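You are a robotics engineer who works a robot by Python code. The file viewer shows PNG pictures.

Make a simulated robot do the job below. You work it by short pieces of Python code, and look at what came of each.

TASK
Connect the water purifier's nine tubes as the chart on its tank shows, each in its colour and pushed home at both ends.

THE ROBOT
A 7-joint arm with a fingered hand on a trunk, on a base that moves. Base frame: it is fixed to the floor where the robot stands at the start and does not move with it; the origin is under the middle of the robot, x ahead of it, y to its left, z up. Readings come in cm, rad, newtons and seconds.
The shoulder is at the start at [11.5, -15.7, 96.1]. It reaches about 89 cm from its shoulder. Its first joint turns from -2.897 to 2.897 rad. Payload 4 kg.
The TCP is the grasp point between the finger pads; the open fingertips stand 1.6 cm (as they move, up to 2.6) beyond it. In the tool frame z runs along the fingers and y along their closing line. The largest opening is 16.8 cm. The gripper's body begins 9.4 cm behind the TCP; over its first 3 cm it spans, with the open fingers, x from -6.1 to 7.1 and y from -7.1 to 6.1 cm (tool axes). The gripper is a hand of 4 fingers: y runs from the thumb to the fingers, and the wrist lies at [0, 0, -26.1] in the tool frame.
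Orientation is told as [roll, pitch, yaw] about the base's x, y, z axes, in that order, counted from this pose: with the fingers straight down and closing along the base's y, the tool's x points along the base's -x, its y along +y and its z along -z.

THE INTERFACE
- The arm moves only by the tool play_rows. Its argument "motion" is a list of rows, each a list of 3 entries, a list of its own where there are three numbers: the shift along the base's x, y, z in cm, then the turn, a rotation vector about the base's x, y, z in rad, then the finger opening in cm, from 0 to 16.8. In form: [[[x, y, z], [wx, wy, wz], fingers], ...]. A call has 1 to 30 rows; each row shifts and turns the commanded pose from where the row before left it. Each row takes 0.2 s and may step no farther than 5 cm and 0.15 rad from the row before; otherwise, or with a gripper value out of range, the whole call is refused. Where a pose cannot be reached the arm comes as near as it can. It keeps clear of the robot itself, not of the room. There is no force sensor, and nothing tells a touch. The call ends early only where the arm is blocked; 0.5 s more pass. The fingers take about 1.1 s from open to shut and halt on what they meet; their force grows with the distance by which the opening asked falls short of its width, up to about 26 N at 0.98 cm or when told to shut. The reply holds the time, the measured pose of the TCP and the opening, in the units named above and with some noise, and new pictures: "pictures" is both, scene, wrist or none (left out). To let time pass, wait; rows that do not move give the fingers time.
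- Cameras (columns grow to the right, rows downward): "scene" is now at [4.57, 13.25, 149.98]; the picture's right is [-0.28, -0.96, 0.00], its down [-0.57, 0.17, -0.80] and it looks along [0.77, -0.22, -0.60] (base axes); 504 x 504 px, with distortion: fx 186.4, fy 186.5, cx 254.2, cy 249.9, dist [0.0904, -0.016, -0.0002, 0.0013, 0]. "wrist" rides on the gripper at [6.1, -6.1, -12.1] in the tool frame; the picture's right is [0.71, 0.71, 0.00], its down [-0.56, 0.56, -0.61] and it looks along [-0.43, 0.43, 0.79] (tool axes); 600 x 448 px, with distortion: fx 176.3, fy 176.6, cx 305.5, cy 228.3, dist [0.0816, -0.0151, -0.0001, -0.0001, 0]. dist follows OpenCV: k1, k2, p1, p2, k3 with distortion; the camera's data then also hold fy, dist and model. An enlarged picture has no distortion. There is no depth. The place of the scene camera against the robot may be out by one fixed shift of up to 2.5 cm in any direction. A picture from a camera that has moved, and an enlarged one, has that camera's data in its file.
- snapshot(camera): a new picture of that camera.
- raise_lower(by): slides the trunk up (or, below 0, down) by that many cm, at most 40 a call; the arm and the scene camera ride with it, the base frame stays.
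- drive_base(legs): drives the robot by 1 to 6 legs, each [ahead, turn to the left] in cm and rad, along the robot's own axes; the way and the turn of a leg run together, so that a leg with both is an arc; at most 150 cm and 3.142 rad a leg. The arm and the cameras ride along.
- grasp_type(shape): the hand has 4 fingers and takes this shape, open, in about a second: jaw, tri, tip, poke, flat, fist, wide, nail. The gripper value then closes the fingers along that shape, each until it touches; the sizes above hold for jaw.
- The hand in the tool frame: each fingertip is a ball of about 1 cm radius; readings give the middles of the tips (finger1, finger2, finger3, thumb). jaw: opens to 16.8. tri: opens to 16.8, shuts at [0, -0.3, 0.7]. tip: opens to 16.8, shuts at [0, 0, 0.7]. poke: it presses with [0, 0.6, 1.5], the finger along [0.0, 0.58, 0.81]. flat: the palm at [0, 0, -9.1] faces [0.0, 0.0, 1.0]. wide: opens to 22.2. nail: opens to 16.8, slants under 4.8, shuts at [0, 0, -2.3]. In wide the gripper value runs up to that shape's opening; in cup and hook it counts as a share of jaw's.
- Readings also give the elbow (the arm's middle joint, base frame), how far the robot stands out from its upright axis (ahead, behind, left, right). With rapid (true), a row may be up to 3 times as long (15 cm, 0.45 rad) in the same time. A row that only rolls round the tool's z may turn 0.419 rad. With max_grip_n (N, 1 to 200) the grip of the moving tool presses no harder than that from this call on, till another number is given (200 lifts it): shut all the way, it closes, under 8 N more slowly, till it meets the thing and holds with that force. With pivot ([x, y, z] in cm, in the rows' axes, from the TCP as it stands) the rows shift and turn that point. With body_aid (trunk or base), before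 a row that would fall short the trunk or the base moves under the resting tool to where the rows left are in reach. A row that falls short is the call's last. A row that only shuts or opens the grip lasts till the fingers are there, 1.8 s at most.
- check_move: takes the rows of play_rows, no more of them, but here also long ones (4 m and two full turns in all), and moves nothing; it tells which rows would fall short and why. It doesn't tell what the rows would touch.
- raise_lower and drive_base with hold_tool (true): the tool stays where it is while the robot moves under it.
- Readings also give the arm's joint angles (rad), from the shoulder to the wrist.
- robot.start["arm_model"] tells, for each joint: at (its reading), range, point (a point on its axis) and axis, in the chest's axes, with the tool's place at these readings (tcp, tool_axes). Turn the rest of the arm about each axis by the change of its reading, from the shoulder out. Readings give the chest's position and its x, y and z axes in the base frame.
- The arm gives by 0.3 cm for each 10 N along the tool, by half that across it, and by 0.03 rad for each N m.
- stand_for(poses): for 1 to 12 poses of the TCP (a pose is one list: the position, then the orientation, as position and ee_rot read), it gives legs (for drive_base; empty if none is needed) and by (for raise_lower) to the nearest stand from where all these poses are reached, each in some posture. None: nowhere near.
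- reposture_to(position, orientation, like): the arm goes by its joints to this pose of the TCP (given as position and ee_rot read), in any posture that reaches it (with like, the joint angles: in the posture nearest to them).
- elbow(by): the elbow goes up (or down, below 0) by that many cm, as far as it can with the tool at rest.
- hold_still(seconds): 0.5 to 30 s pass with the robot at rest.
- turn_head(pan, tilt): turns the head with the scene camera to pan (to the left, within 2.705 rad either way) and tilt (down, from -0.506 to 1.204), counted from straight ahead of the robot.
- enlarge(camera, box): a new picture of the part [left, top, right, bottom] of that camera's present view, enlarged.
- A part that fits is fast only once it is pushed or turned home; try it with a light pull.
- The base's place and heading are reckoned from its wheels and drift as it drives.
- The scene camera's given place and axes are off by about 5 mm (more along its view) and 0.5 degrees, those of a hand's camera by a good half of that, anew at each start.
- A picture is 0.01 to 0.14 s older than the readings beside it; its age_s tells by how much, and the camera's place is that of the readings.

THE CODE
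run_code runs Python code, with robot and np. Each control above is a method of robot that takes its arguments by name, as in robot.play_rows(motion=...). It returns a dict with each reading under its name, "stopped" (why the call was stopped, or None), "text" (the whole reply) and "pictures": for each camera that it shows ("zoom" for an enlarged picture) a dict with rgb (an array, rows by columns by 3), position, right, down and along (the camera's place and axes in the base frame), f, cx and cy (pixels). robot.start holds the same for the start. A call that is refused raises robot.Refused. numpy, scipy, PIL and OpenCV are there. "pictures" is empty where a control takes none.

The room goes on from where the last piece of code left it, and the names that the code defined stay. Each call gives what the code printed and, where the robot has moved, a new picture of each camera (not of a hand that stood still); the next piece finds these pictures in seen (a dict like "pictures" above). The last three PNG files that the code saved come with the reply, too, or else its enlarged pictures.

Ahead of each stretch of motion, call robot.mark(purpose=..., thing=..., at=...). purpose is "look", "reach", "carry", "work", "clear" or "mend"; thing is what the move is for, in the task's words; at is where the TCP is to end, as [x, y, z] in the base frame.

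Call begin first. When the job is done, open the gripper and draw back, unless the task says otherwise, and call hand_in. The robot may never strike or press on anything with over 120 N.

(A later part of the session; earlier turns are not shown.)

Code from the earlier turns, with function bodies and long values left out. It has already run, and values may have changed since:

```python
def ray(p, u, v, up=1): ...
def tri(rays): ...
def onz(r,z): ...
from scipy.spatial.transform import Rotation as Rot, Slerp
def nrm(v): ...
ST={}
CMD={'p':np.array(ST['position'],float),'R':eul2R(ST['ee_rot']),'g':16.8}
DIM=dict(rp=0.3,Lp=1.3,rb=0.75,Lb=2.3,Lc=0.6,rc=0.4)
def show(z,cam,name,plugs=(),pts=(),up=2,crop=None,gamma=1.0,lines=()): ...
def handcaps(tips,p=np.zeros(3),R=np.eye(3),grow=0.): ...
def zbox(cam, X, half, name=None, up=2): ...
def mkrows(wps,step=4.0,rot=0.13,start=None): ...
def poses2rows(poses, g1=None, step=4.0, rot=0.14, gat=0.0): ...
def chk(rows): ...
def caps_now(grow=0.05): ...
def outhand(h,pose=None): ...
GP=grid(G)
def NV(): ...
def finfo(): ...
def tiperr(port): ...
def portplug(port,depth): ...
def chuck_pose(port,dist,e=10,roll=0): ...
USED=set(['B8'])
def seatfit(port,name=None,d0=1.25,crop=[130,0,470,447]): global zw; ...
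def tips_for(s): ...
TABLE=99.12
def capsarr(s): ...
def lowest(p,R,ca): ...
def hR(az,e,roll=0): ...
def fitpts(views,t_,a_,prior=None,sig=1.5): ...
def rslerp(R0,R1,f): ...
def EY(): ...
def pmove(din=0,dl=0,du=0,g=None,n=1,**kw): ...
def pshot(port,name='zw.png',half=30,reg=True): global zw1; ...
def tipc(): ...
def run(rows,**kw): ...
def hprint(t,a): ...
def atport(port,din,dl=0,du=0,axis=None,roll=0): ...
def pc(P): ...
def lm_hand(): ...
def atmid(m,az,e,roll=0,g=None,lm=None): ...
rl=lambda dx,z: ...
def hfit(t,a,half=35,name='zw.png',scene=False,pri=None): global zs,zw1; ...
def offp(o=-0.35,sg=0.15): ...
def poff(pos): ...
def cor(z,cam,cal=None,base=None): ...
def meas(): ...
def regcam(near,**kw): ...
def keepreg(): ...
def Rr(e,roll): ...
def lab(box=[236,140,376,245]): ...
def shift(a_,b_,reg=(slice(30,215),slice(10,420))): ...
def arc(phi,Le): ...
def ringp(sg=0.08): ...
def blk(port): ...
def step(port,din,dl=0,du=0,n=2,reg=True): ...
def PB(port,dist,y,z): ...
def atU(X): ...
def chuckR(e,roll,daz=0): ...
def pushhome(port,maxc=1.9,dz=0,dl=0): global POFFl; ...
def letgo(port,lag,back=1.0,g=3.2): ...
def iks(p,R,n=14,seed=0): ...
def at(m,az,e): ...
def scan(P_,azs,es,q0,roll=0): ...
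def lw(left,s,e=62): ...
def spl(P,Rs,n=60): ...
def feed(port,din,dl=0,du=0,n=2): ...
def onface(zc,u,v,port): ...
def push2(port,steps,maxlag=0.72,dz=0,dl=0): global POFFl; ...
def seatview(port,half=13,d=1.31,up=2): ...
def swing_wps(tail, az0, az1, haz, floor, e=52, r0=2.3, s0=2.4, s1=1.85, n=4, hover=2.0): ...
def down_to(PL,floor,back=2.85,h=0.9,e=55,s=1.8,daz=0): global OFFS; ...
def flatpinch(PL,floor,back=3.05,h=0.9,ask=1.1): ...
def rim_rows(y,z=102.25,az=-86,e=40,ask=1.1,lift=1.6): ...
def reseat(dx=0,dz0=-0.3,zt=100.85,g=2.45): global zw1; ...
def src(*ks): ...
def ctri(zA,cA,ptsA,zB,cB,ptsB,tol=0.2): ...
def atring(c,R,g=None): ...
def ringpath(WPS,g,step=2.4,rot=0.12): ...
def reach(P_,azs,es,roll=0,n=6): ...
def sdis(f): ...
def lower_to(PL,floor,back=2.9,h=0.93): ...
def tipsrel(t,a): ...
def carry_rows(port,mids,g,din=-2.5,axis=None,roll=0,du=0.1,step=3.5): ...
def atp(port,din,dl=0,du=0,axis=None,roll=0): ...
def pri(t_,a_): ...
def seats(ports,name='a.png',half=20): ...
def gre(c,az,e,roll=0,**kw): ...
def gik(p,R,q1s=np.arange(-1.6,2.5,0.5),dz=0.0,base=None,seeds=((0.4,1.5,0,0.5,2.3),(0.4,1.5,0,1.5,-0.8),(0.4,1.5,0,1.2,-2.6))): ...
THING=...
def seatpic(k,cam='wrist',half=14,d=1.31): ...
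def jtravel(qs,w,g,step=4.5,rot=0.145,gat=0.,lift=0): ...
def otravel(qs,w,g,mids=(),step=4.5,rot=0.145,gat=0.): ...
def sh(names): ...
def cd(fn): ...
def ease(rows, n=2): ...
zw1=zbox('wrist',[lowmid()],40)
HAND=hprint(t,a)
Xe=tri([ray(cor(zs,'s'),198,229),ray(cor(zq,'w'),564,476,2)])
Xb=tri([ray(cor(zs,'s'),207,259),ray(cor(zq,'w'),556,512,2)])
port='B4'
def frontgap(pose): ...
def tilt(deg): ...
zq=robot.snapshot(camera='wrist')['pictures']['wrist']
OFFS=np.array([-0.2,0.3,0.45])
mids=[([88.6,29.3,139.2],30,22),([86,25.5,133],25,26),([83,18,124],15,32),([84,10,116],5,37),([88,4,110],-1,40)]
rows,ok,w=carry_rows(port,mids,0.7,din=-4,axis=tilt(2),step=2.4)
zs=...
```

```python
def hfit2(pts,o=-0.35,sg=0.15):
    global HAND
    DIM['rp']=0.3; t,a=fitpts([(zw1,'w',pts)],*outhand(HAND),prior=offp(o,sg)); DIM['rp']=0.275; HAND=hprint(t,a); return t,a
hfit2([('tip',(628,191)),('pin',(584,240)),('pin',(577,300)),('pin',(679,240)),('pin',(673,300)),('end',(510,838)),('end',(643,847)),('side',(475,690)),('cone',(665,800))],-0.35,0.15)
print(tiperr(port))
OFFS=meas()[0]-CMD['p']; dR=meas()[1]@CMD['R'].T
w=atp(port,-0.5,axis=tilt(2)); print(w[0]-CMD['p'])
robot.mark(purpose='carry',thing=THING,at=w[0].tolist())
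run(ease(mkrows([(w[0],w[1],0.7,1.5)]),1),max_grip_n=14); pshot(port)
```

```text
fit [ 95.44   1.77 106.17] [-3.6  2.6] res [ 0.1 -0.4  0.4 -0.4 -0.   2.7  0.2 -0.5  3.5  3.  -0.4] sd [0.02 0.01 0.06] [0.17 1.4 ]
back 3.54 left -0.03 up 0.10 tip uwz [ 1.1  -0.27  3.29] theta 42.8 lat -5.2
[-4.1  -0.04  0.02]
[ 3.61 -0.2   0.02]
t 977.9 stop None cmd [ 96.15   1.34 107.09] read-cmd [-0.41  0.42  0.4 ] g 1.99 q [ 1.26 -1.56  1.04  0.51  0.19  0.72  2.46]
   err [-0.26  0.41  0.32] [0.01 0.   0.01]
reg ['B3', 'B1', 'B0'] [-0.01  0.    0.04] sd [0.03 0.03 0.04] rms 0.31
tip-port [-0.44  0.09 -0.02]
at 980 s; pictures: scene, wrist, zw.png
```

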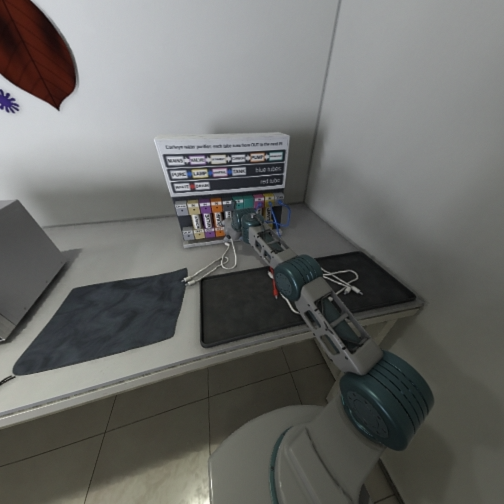

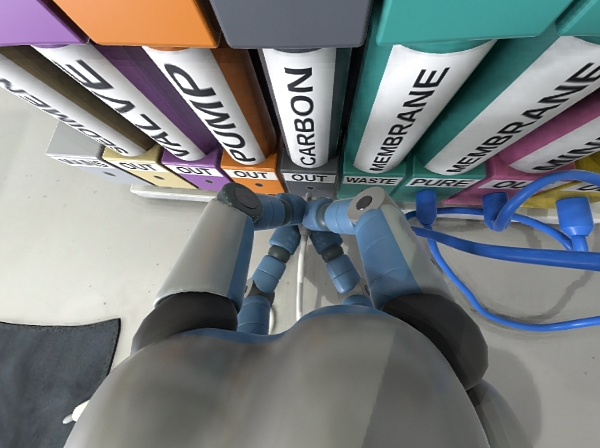

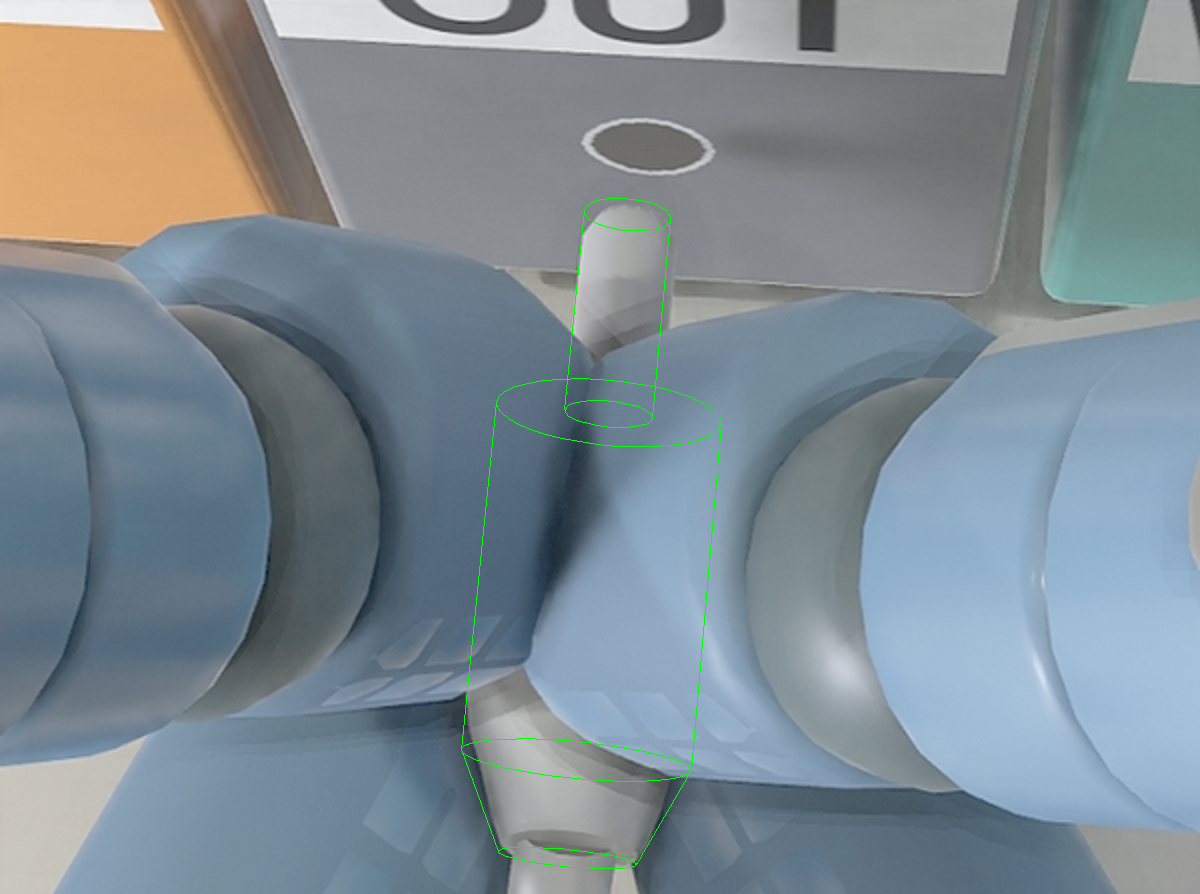

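```python
robot.mark(purpose='work',thing=THING,at=(CMD['p']+NV()*1.35).tolist())
p0=meas()[0]; c0=CMD['p'].copy()
feed(port,0.35,dl=-0.1,du=0.03); feed(port,0.35); pshot(port,reg=False)
```

```text
tip [-0.06  0.03  0.02] lag [-0.24  0.43  0.36] g 1.99
   cmd 0.35 adv 0.38
tip [ 0.25 -0.06 -0.03] lag [-0.28  0.36  0.31] g 1.99
   cmd 0.70 adv 0.70
tip-port [ 0.25 -0.06 -0.03]
at 985 s; pictures: scene, wrist, zw.png
```

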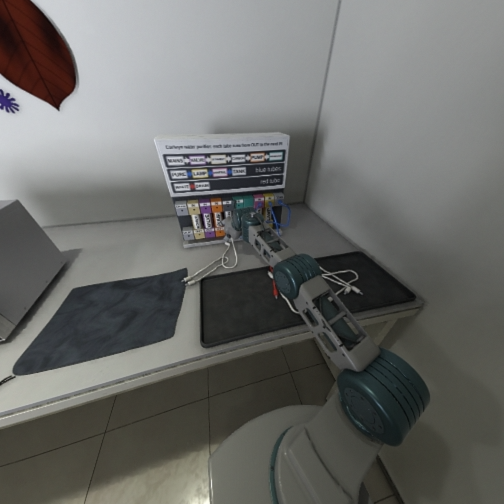

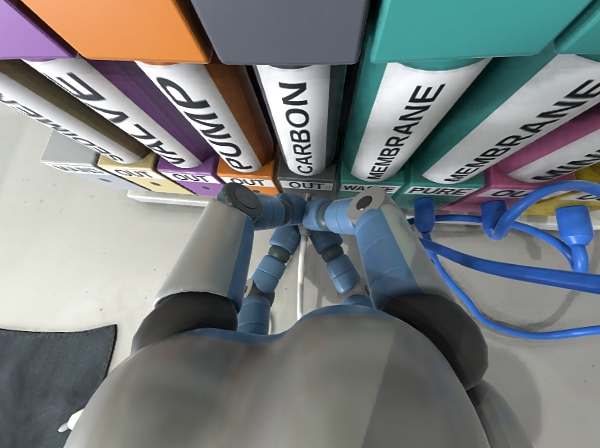

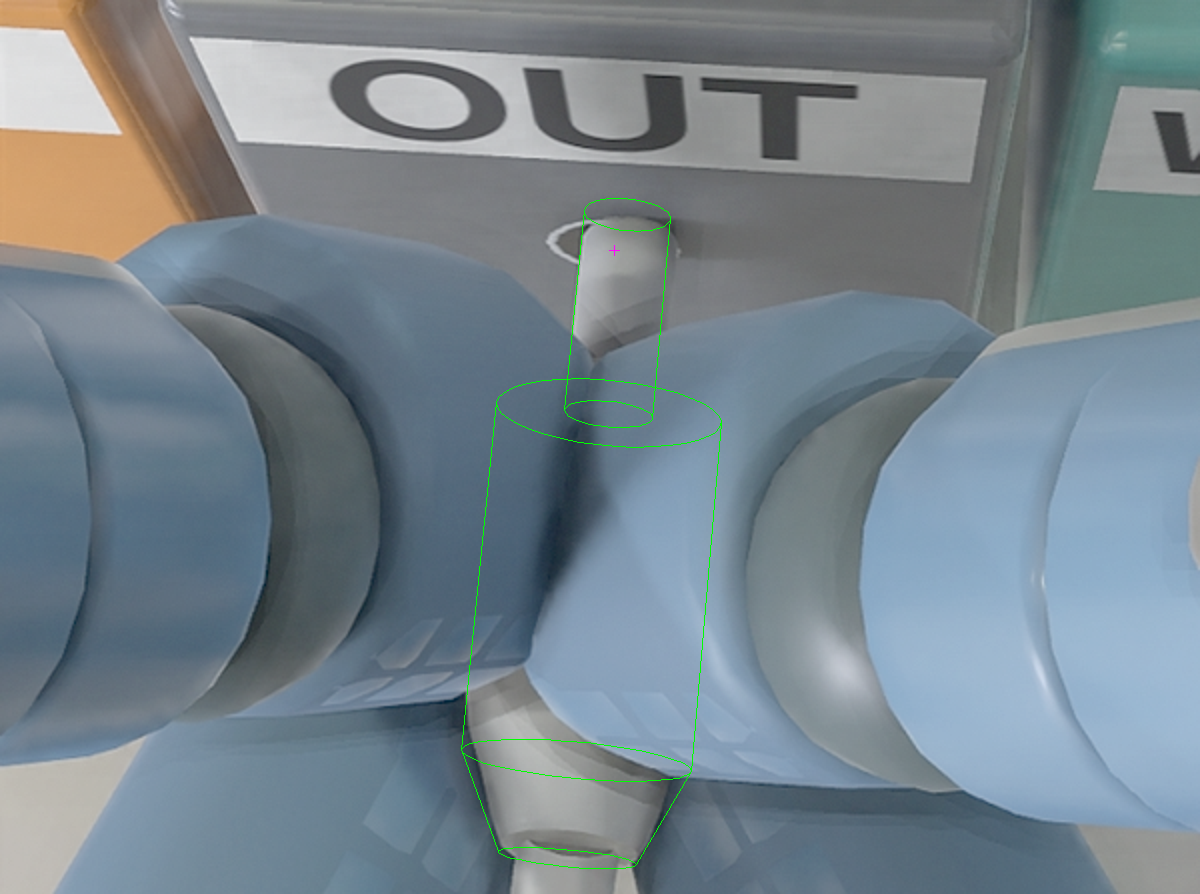

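```python
feed(port,0.35,dl=0.04); feed(port,0.3); pshot(port,reg=False); finfo()
```

```text
tip [ 0.48 -0.02 -0.03] lag [-0.4   0.35  0.32] g 1.99
   cmd 1.05 adv 0.93
tip [ 0.61  0.02 -0.03] lag [-0.57  0.4   0.33] g 2.0
   cmd 1.35 adv 1.06
tip-port [ 0.61  0.02 -0.03]
g 2.0 tips(u,w,z): cam side [ 0.48 -0.45  0.15] [0.86 0.83 0.27] far side [-1.18 -1.25  0.53] [-1.41  1.36  0.61] z world [107.68 106.11 106.09 107.99]
at 991 s; pictures: scene, wrist, zw.png
```

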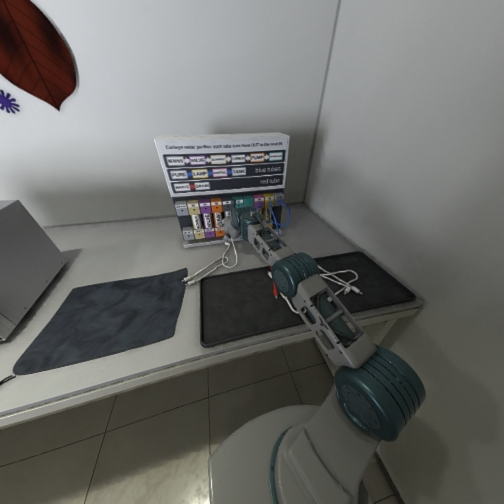

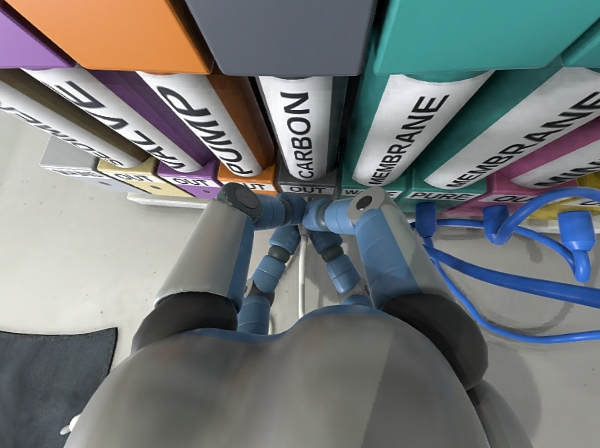

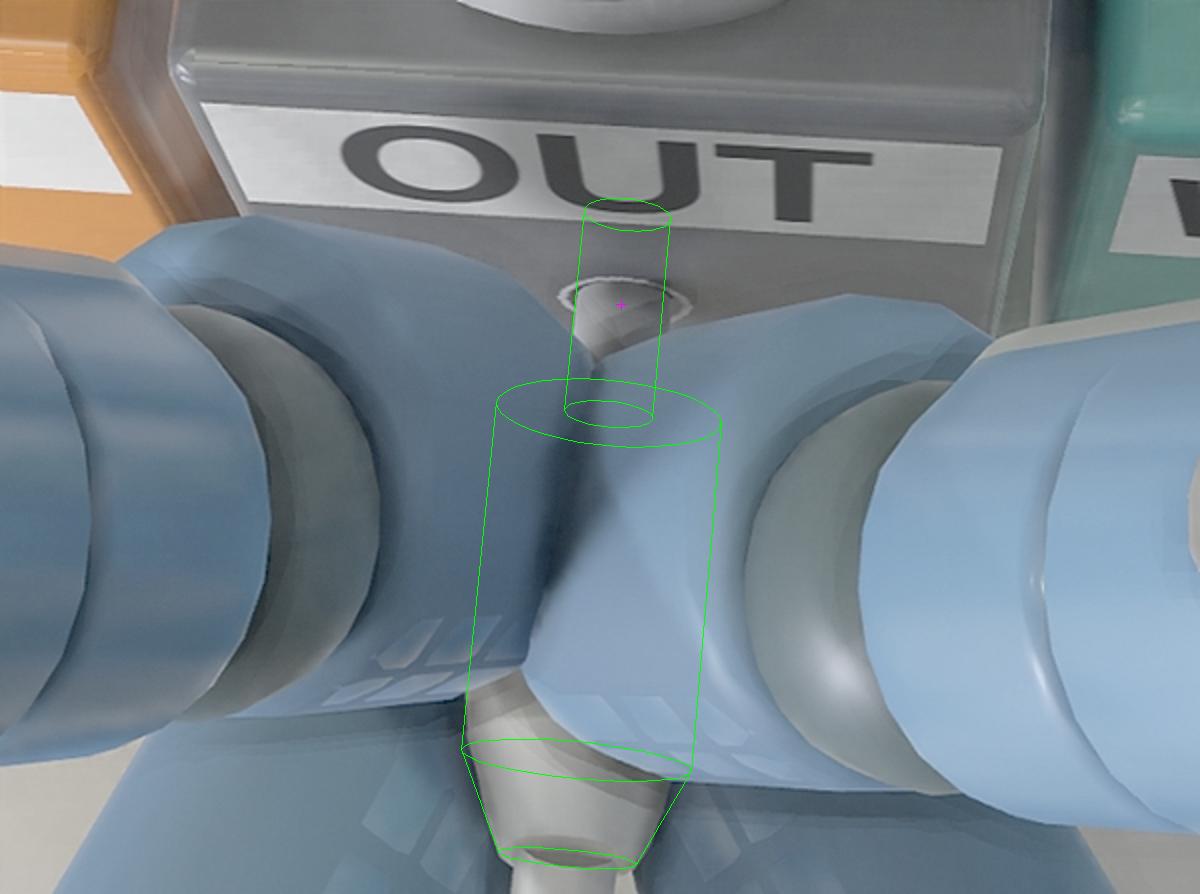

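```python
feed(port,0.25); feed(port,0.2); pshot(port,reg=False); finfo()
```

```text
tip [ 0.66  0.04 -0.03] lag [-0.76  0.43  0.32] g 2.0
   cmd 1.60 adv 1.11
tip [ 0.75 -0.02  0.02] lag [-0.87  0.37  0.39] g 2.0
   cmd 1.80 adv 1.21
tip-port [ 0.76 -0.03  0.01]
g 2.0 tips(u,w,z): cam side [ 0.48 -0.45  0.15] [0.86 0.83 0.27] far side [-1.18 -1.25  0.53] [-1.41  1.36  0.61] z world [107.73 106.16 106.15 108.04]
at 997 s; pictures: scene, wrist, zw.png
```

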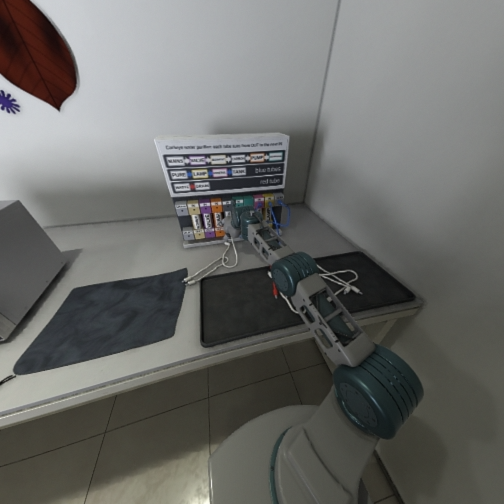

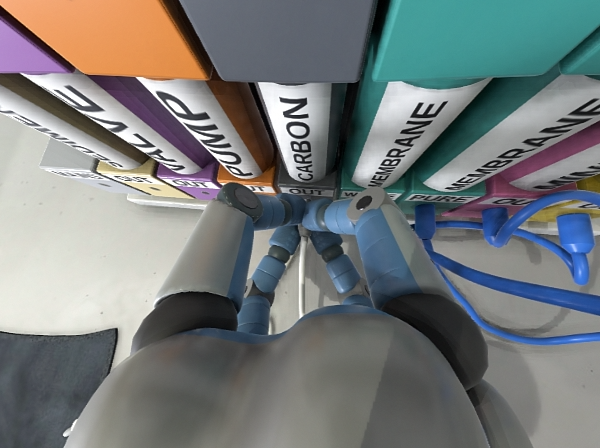

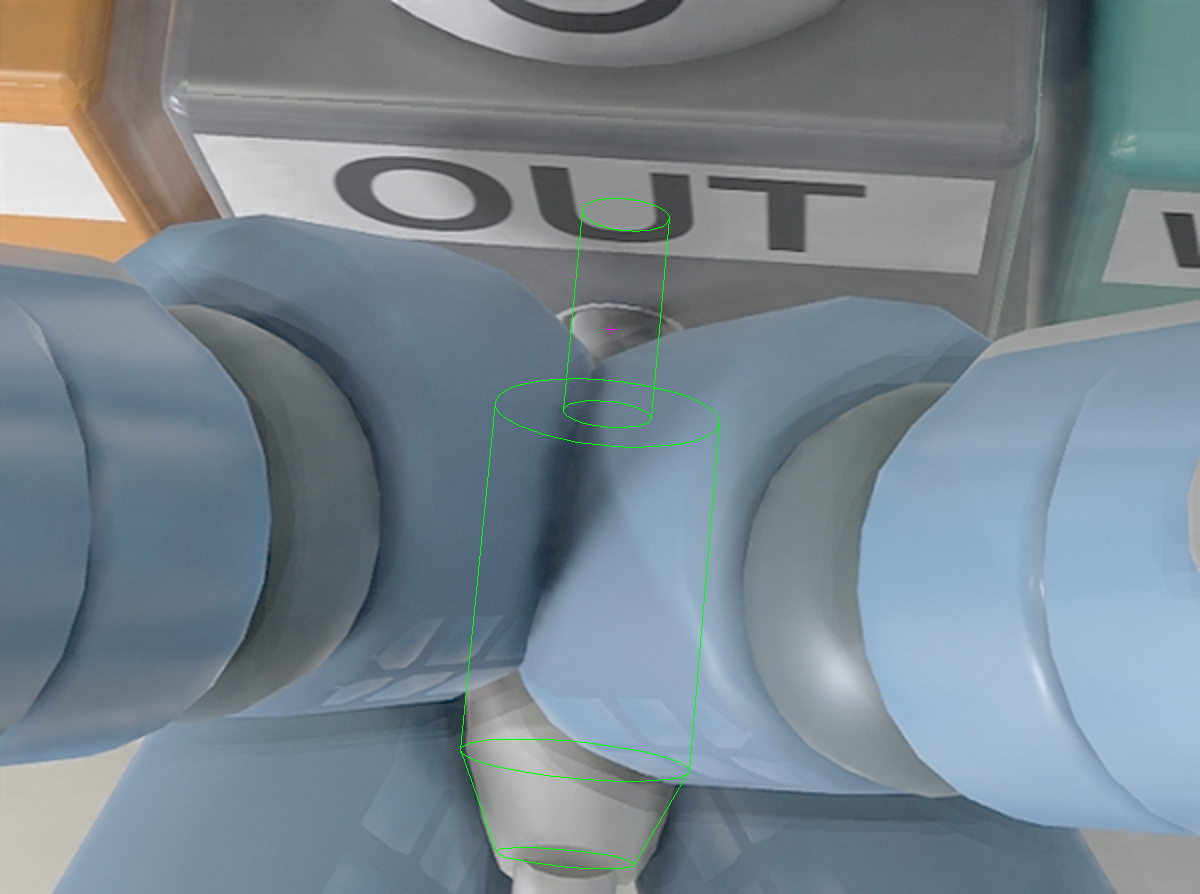

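```python
feed(port,0.17,du=-0.13,dl=0.03); pshot(port,reg=False); finfo()
```

```text
tip [ 0.99  0.07 -0.25] lag [-0.8   0.43  0.25] g 1.99
   cmd 1.97 adv 1.45
tip-port [ 0.99  0.07 -0.25]
g 1.99 tips(u,w,z): cam side [ 0.45 -0.47  0.08] [0.86 0.83 0.27] far side [-1.18 -1.25  0.53] [-1.41  1.36  0.61] z world [107.49 105.9  105.88 107.78]
at 1002 s; pictures: scene, wrist, zw.png
```

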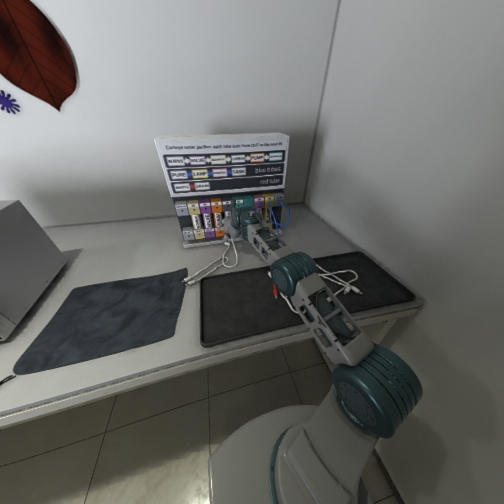

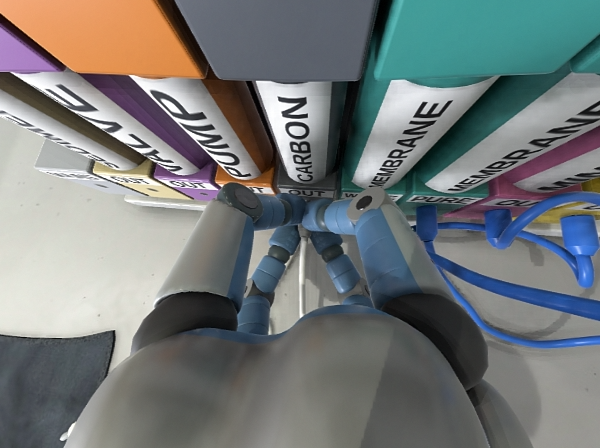

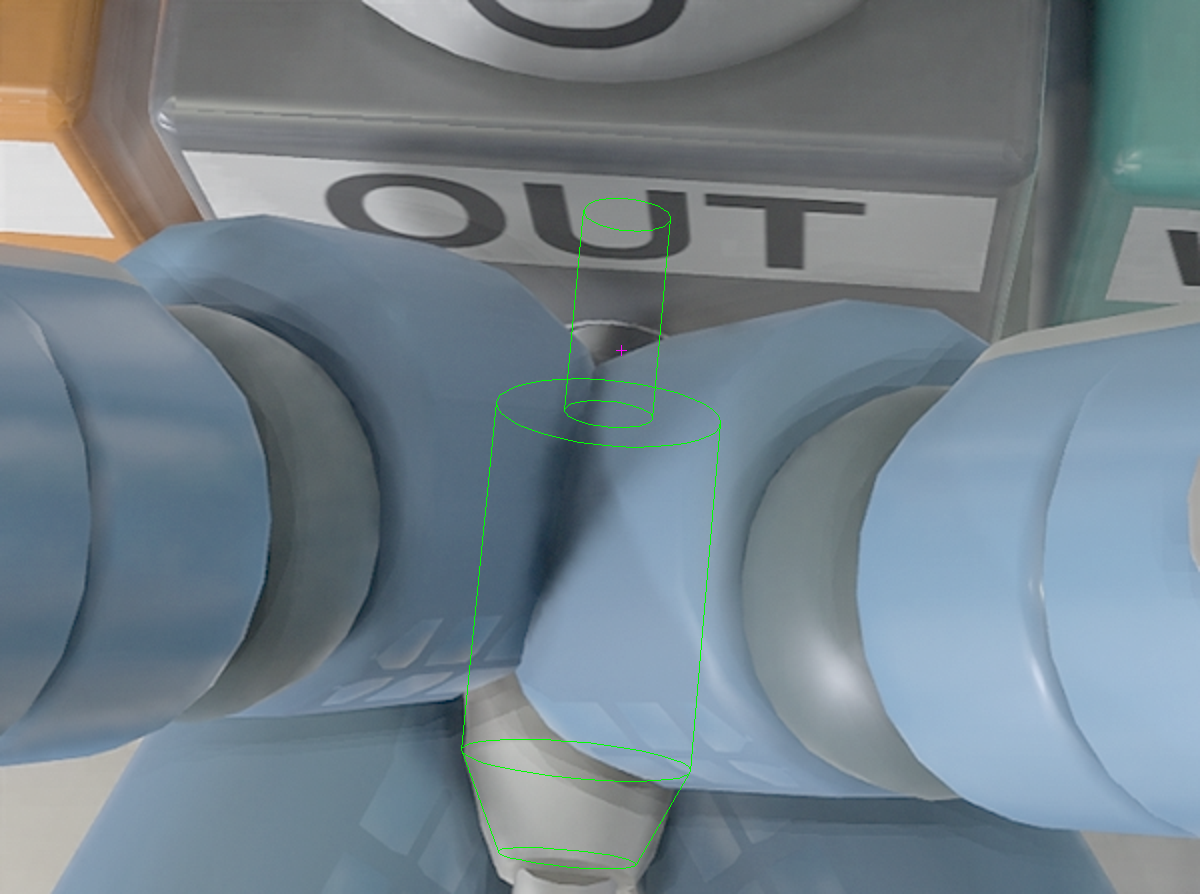

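```python
X=onz(ray(cor(zw1,'w'),571,872,2),GP[port][2]); print('depth',4.11+(X-GP[port])@NV(), (X-GP[port])@EY())
zq=zbox('wrist',[X],18); show(zq,'w','zw.png',[portplug(port,4.11+(X-GP[port])@NV())],gamma=0.55)
```

```text
depth 0.8541918194568376 -0.014425632205876693
at 1004 s; pictures: zw.png
```

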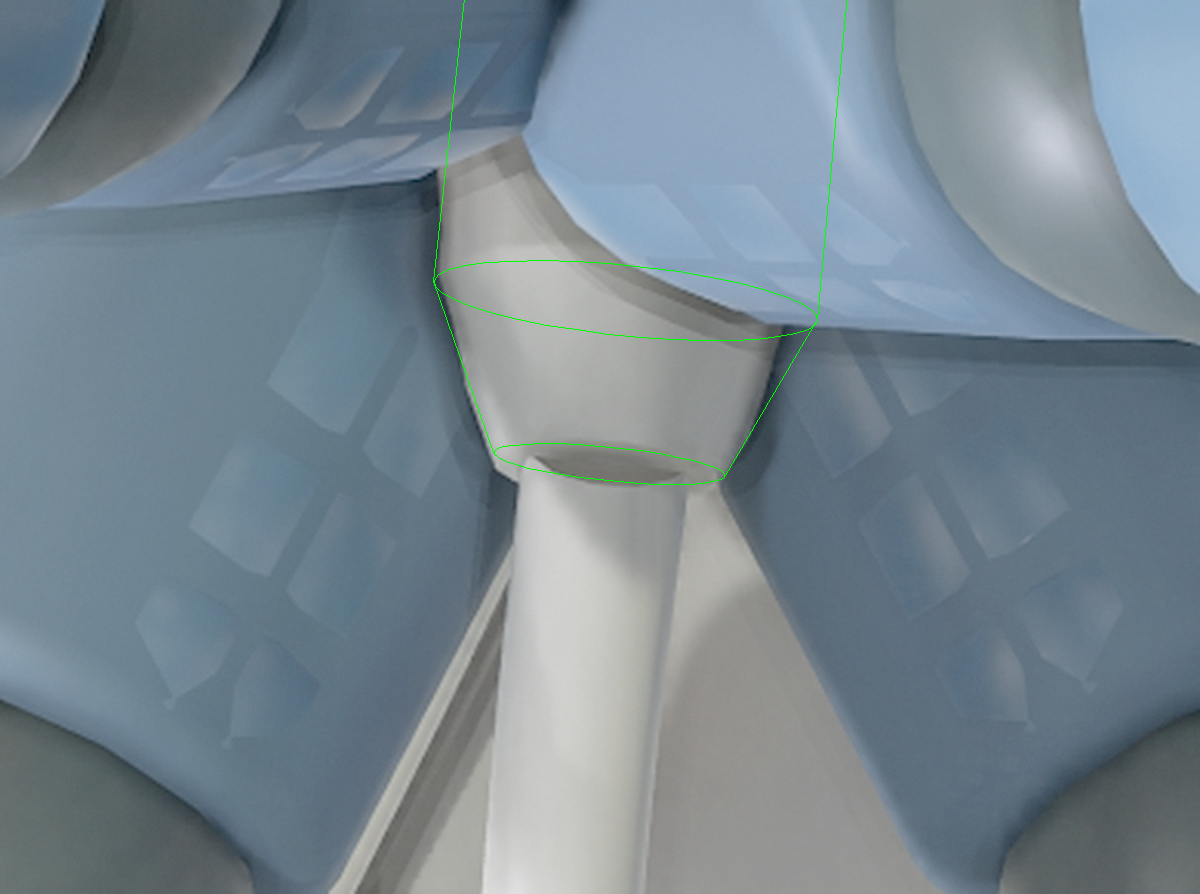

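```python
feed(port,0.18,du=0.03); 
zq=zbox('wrist',[X],18); show(zq,'w','zw.png',[portplug(port,0.95)],gamma=0.55)
pc_,Rc_=chuck_pose(port,2.3,e=10)
for g_ in (3.0,1.4):
    c=handcaps(tips_for(g_) if False else ST['fingertips'],pc_,Rc_,0.0)
print(lowest(pc_,Rc_,capsarr(1.8)),[np.round(A,1).tolist()+[r_] for A,B,r_ in c if A[2]<104])
zs=zbox('scene',[[88,15,100],[100,0,106]],15); show(zs,'s','a.png',gamma=0.8,pts=[[94,9,TABLE+0.7]])
```

```text
tip [ 1.01  0.09 -0.25] lag [-0.96  0.45  0.23] g 1.99
   cmd 2.15 adv 1.47
101.67141091114428 [[91.4, -2.1, 103.1, 1.4], [91.4, -2.1, 103.1, 1.2], [91.7, 6.0, 103.0, 1.4], [91.7, 6.0, 103.0, 1.2]]
at 1008 s; pictures: scene, wrist, zw.png, a.png
```

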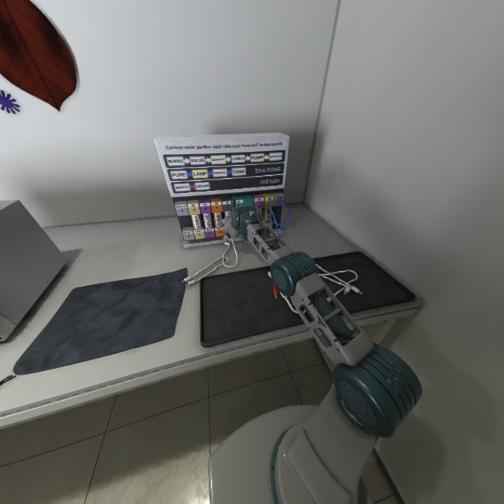

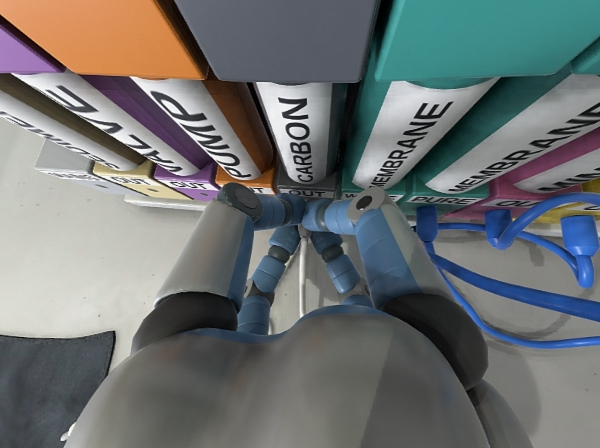

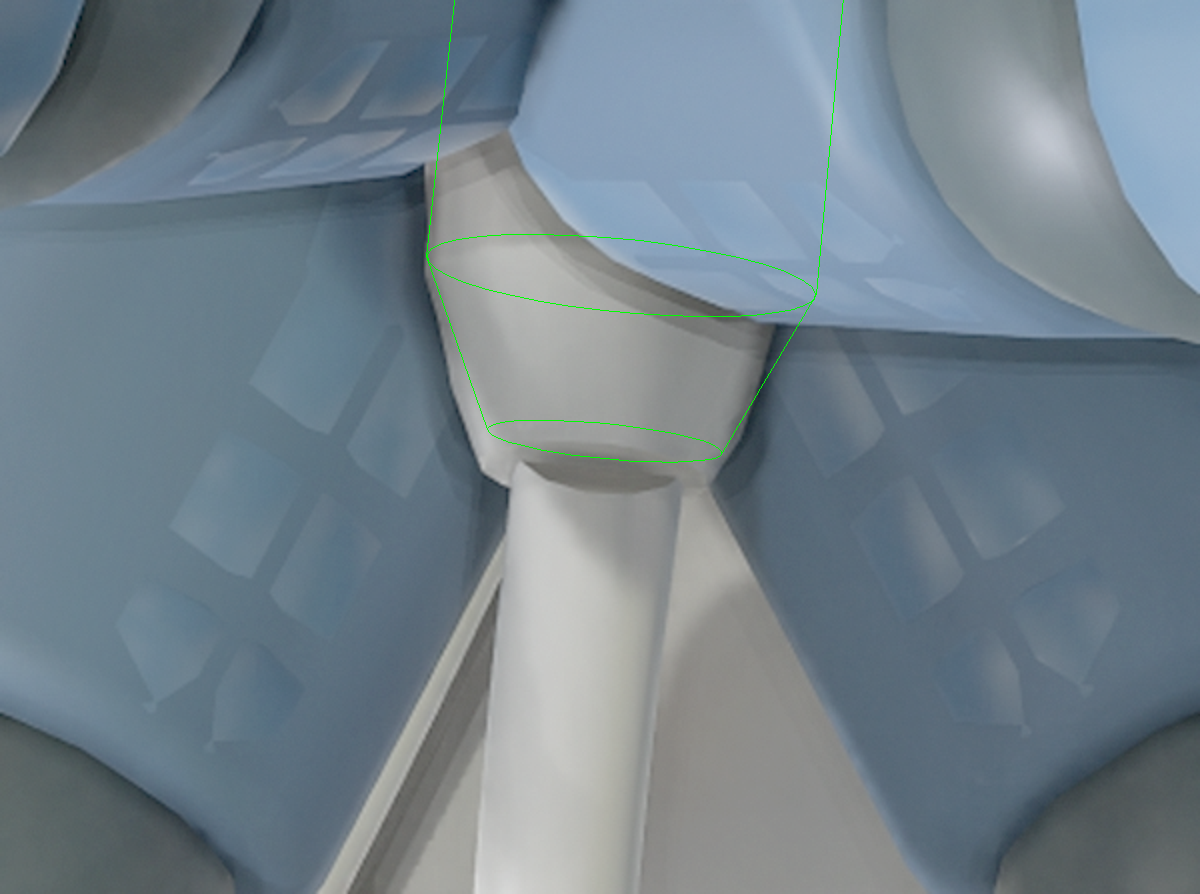

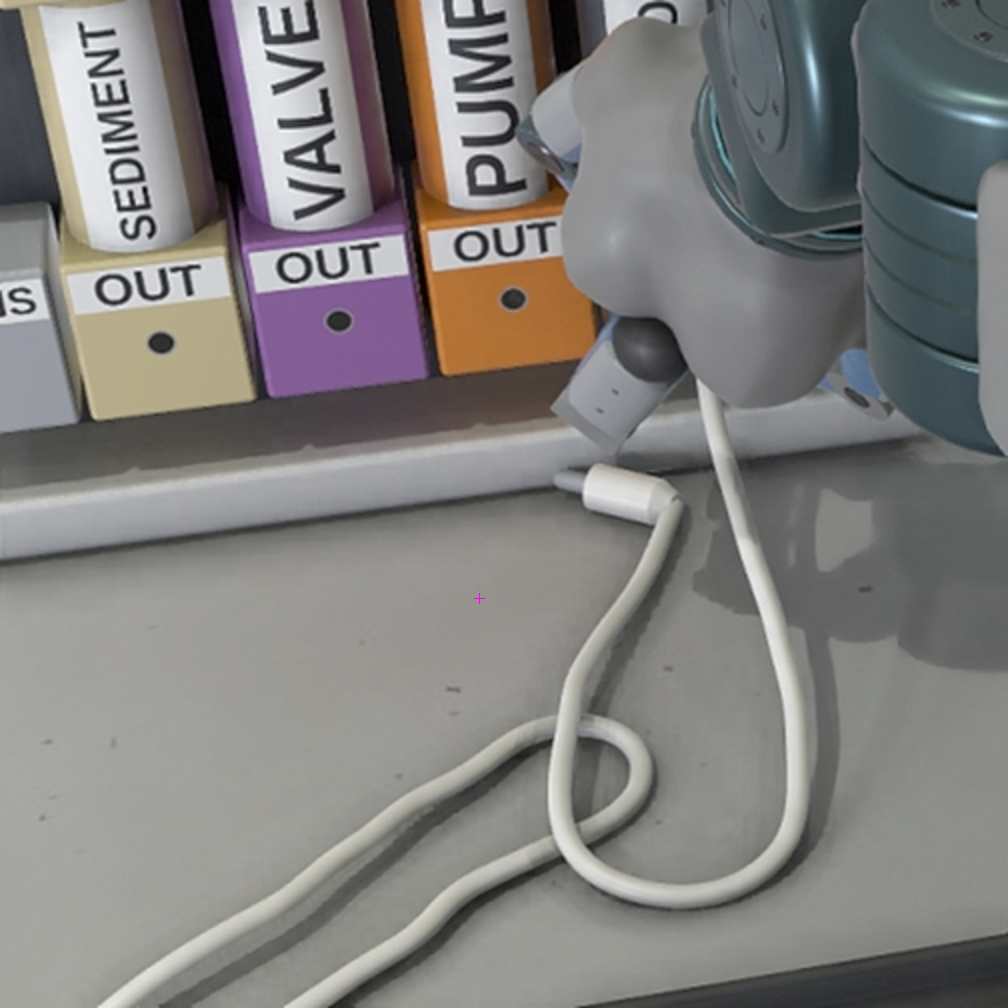

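```python
def level(port,lag,dist=2.3,e=10,g=3.0,base=None,roll=0):
    global OFFS
    pc_,Rc_=chuck_pose(port,dist,e=e,roll=roll)
    robot.mark(purpose='reach',thing=THING,at=pc_.tolist())
    pmove(-lag,0,0,n=1,quiet=True); run([[[0,0,0],[0,0,0],g]],max_grip_n=14,quiet=True); keepreg()
    OFFS=meas()[0]-CMD['p'] if base is None else np.array(base); dR_=meas()[1]@CMD['R'].T
    Rc=dR_.T@Rc_; c0_=CMD['p']+CMD['R'][:,2]*0.65; c1=pc_+Rc_[:,2]*0.65-OFFS
    n=max(3,int(np.ceil(Rot.from_matrix(Rc@CMD['R'].T).magnitude()/0.13))); wps=[]
    for k in range(1,n+1):
        R_=rslerp(CMD['R'],Rc,k/n); wps.append((c0_+(c1-c0_)*min(1,1.5*k/n)-R_[:,2]*0.65,R_,g))
    run(mkrows(wps,rot=0.14)); regcam(port); print('ring',(tipc()-GP[port]).round(2)); return seatfit(port,'zw.png',d0=0.85,crop=None)
d=level(port,0.6)
```

```text
t 1011.7 stop None cmd [ 96.97   1.45 106.07] read-cmd [-0.19  0.47  0.42] g 3.13 q [ 1.56 -1.98  1.29  0.48  0.45 -0.01  2.44]
   err [-0.15  0.38  0.33] [0.   0.01 0.01]
reg ['B1', 'B0'] [0.06 0.02 0.09] sd [0.06 0.08 0.05] rms 0.46
ring [-1.97  0.12  0.2 ]
B4 depth 0.8 gap 0.51
at 1012 s; pictures: scene, wrist, zw.png
```

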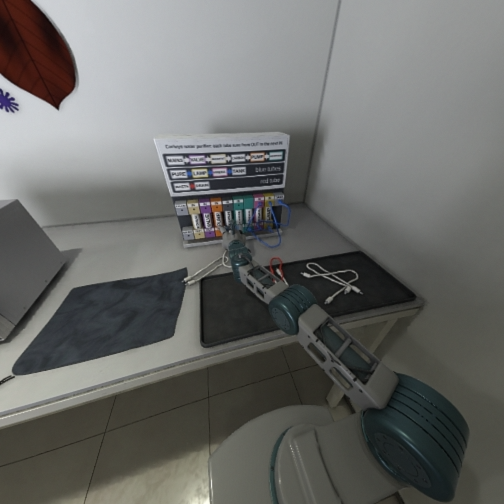

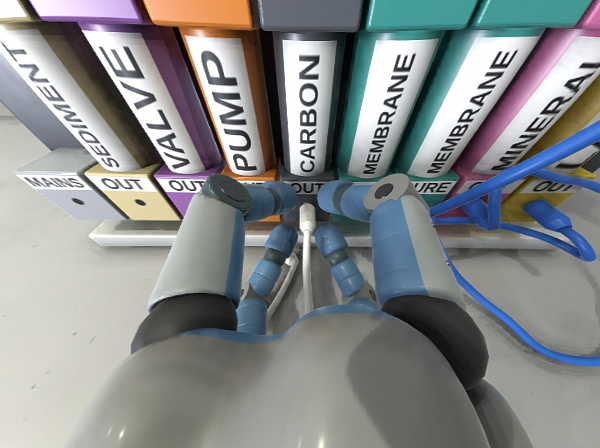

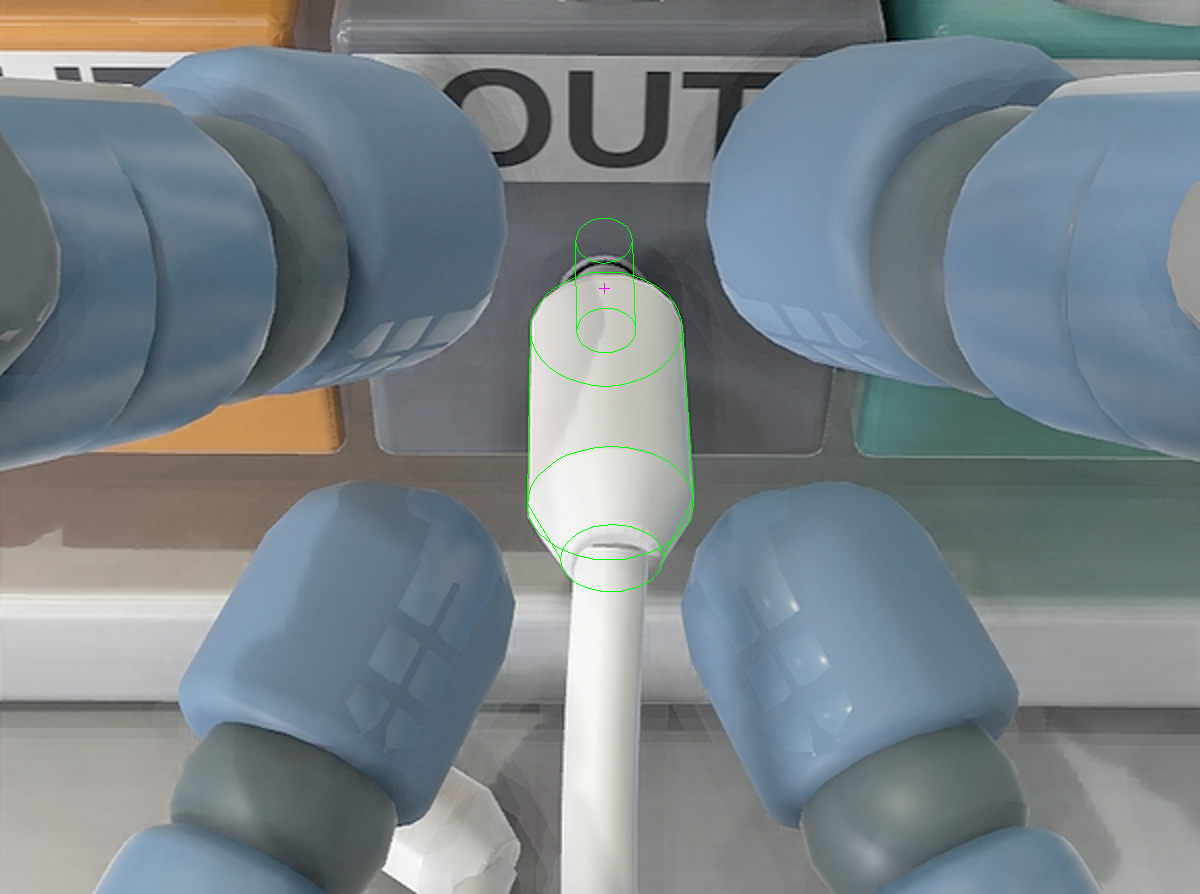

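```python
def centre(port,dist=2.35):
    d=tipc()-GP[port]; m=np.array([-dist-d@NV(),-d@EY(),-d[2]])
    if np.abs(m).max()>0.09: pmove(*m,n=1,quiet=True); keepreg()
centre(port)
lag=push2(port,(0.6,0.3,0.2,0.15,0.15))
```

```text
ring [-2.17  0.04  0.01] g 1.08
cmd 0.60 adv 0.04 lag 0.56 ring [-2.09  0.09  0.06] g 1.1
cmd 0.90 adv 0.22 lag 0.68 ring [-1.92  0.13  0.04] g 1.11
cmd 1.10 adv 0.46 lag 0.64 ring [-1.68 -0.    0.06] g 1.11
cmd 1.25 adv 0.53 lag 0.72 ring [-1.61 -0.03  0.09] g 1.1
at 1016 s; pictures: scene, wrist
```

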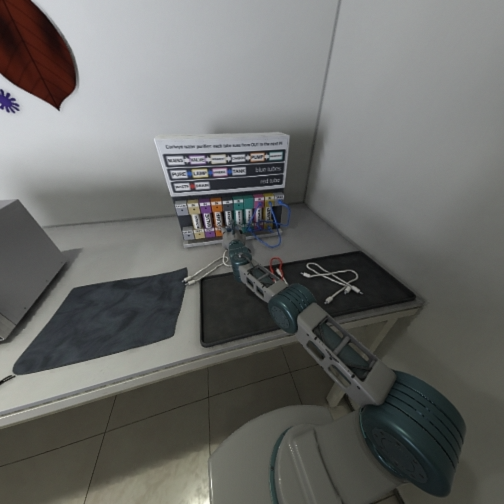

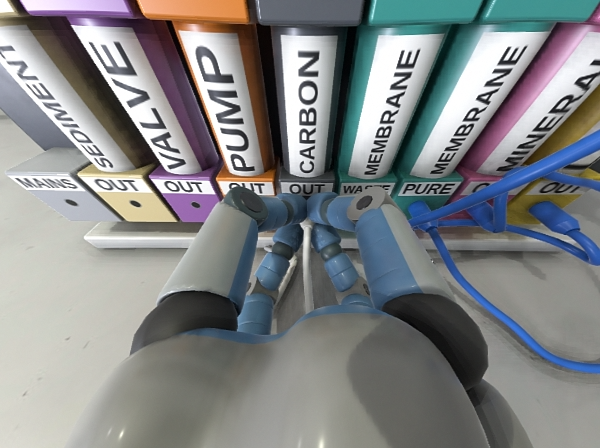

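```python
def more(port,d,lag):
    p_=meas()[0]; pmove(d,0,0,n=1,quiet=True); keepreg(); a_=(meas()[0]-p_)@NV(); print('adv %.2f lag %.2f'%(a_,lag+d-a_)); return lag+d-a_
lag=more(port,0.22,lag)
d=letgo(port,lag)
```

```text
adv 0.03 lag 0.91
reg ['B1', 'B0'] [ 0.15 -0.01  0.06] sd [0.07 0.08 0.05] rms 0.63
B4 depth 1.33 gap -0.02
at 1019 s; pictures: scene, wrist, zw.png
```

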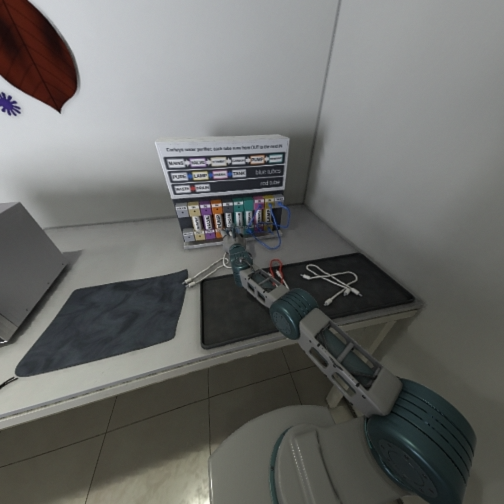

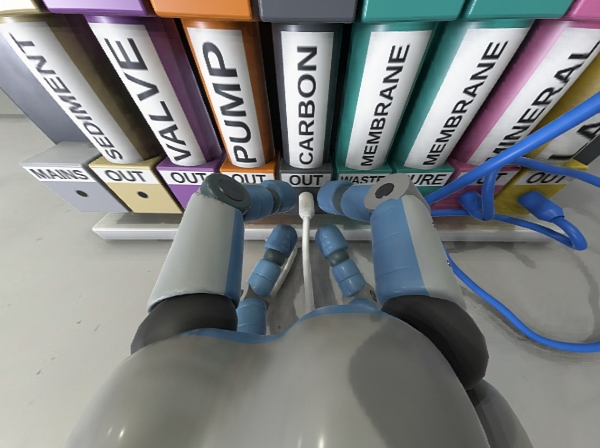

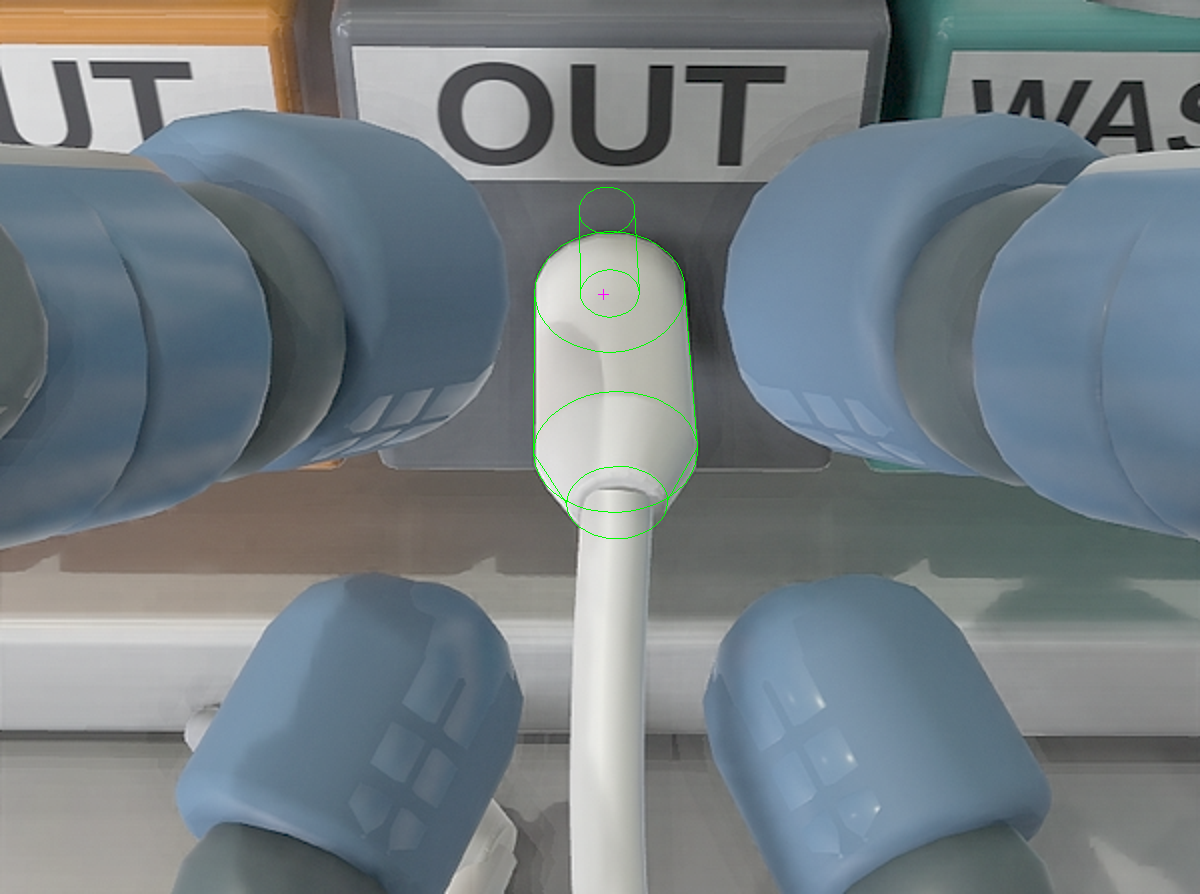

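```python
USED.add('B4'); OFFS=np.array([-0.2,0.35,0.4])
p1=CMD['p']+np.array([-1.5,0.1,3.2]); R1=hR(-2,20)
w=atring([90.5,9.5,107.5],hR(-15,46),3.15)
poses=spl([CMD['p'],p1,[91.8,5.5,110.3],w[0]],[CMD['R'],R1,hR(-8,34),w[1]])
rows=poses2rows(poses,3.15,step=2.5,rot=0.13); rr=chk(rows)
if 'every row' in rr['text']:
    robot.mark(purpose='reach',thing=THING,at=w[0].tolist()); run(rows,max_grip_n=8)
    regcam('B3'); zq=zbox('wrist',[[97,3,100],[86,12,100]],40); show(zq,'w','zw.png',gamma=0.7)
    zs=zbox('scene',[[78,20,100],[98,2,104]],10); show(zs,'s','a.png',gamma=0.8)
```

```text
6 rows: every row is in reach
t 1020.6 stop None cmd [ 90.28   9.26 107.55] read-cmd [-0.22  0.17  0.12] g 3.27 q [ 0.87 -1.55  0.97  0.58  0.94  0.82  2.35]
   err [-0.34  0.26  0.3 ] [0.01 0.   0.01]
reg ['B3', 'B2', 'B1', 'B5', 'B0'] [ 0.22  0.02 -0.16] sd [0.02 0.01 0.02] rms 0.77
at 1021 s; pictures: scene, wrist, zw.png, a.png
```

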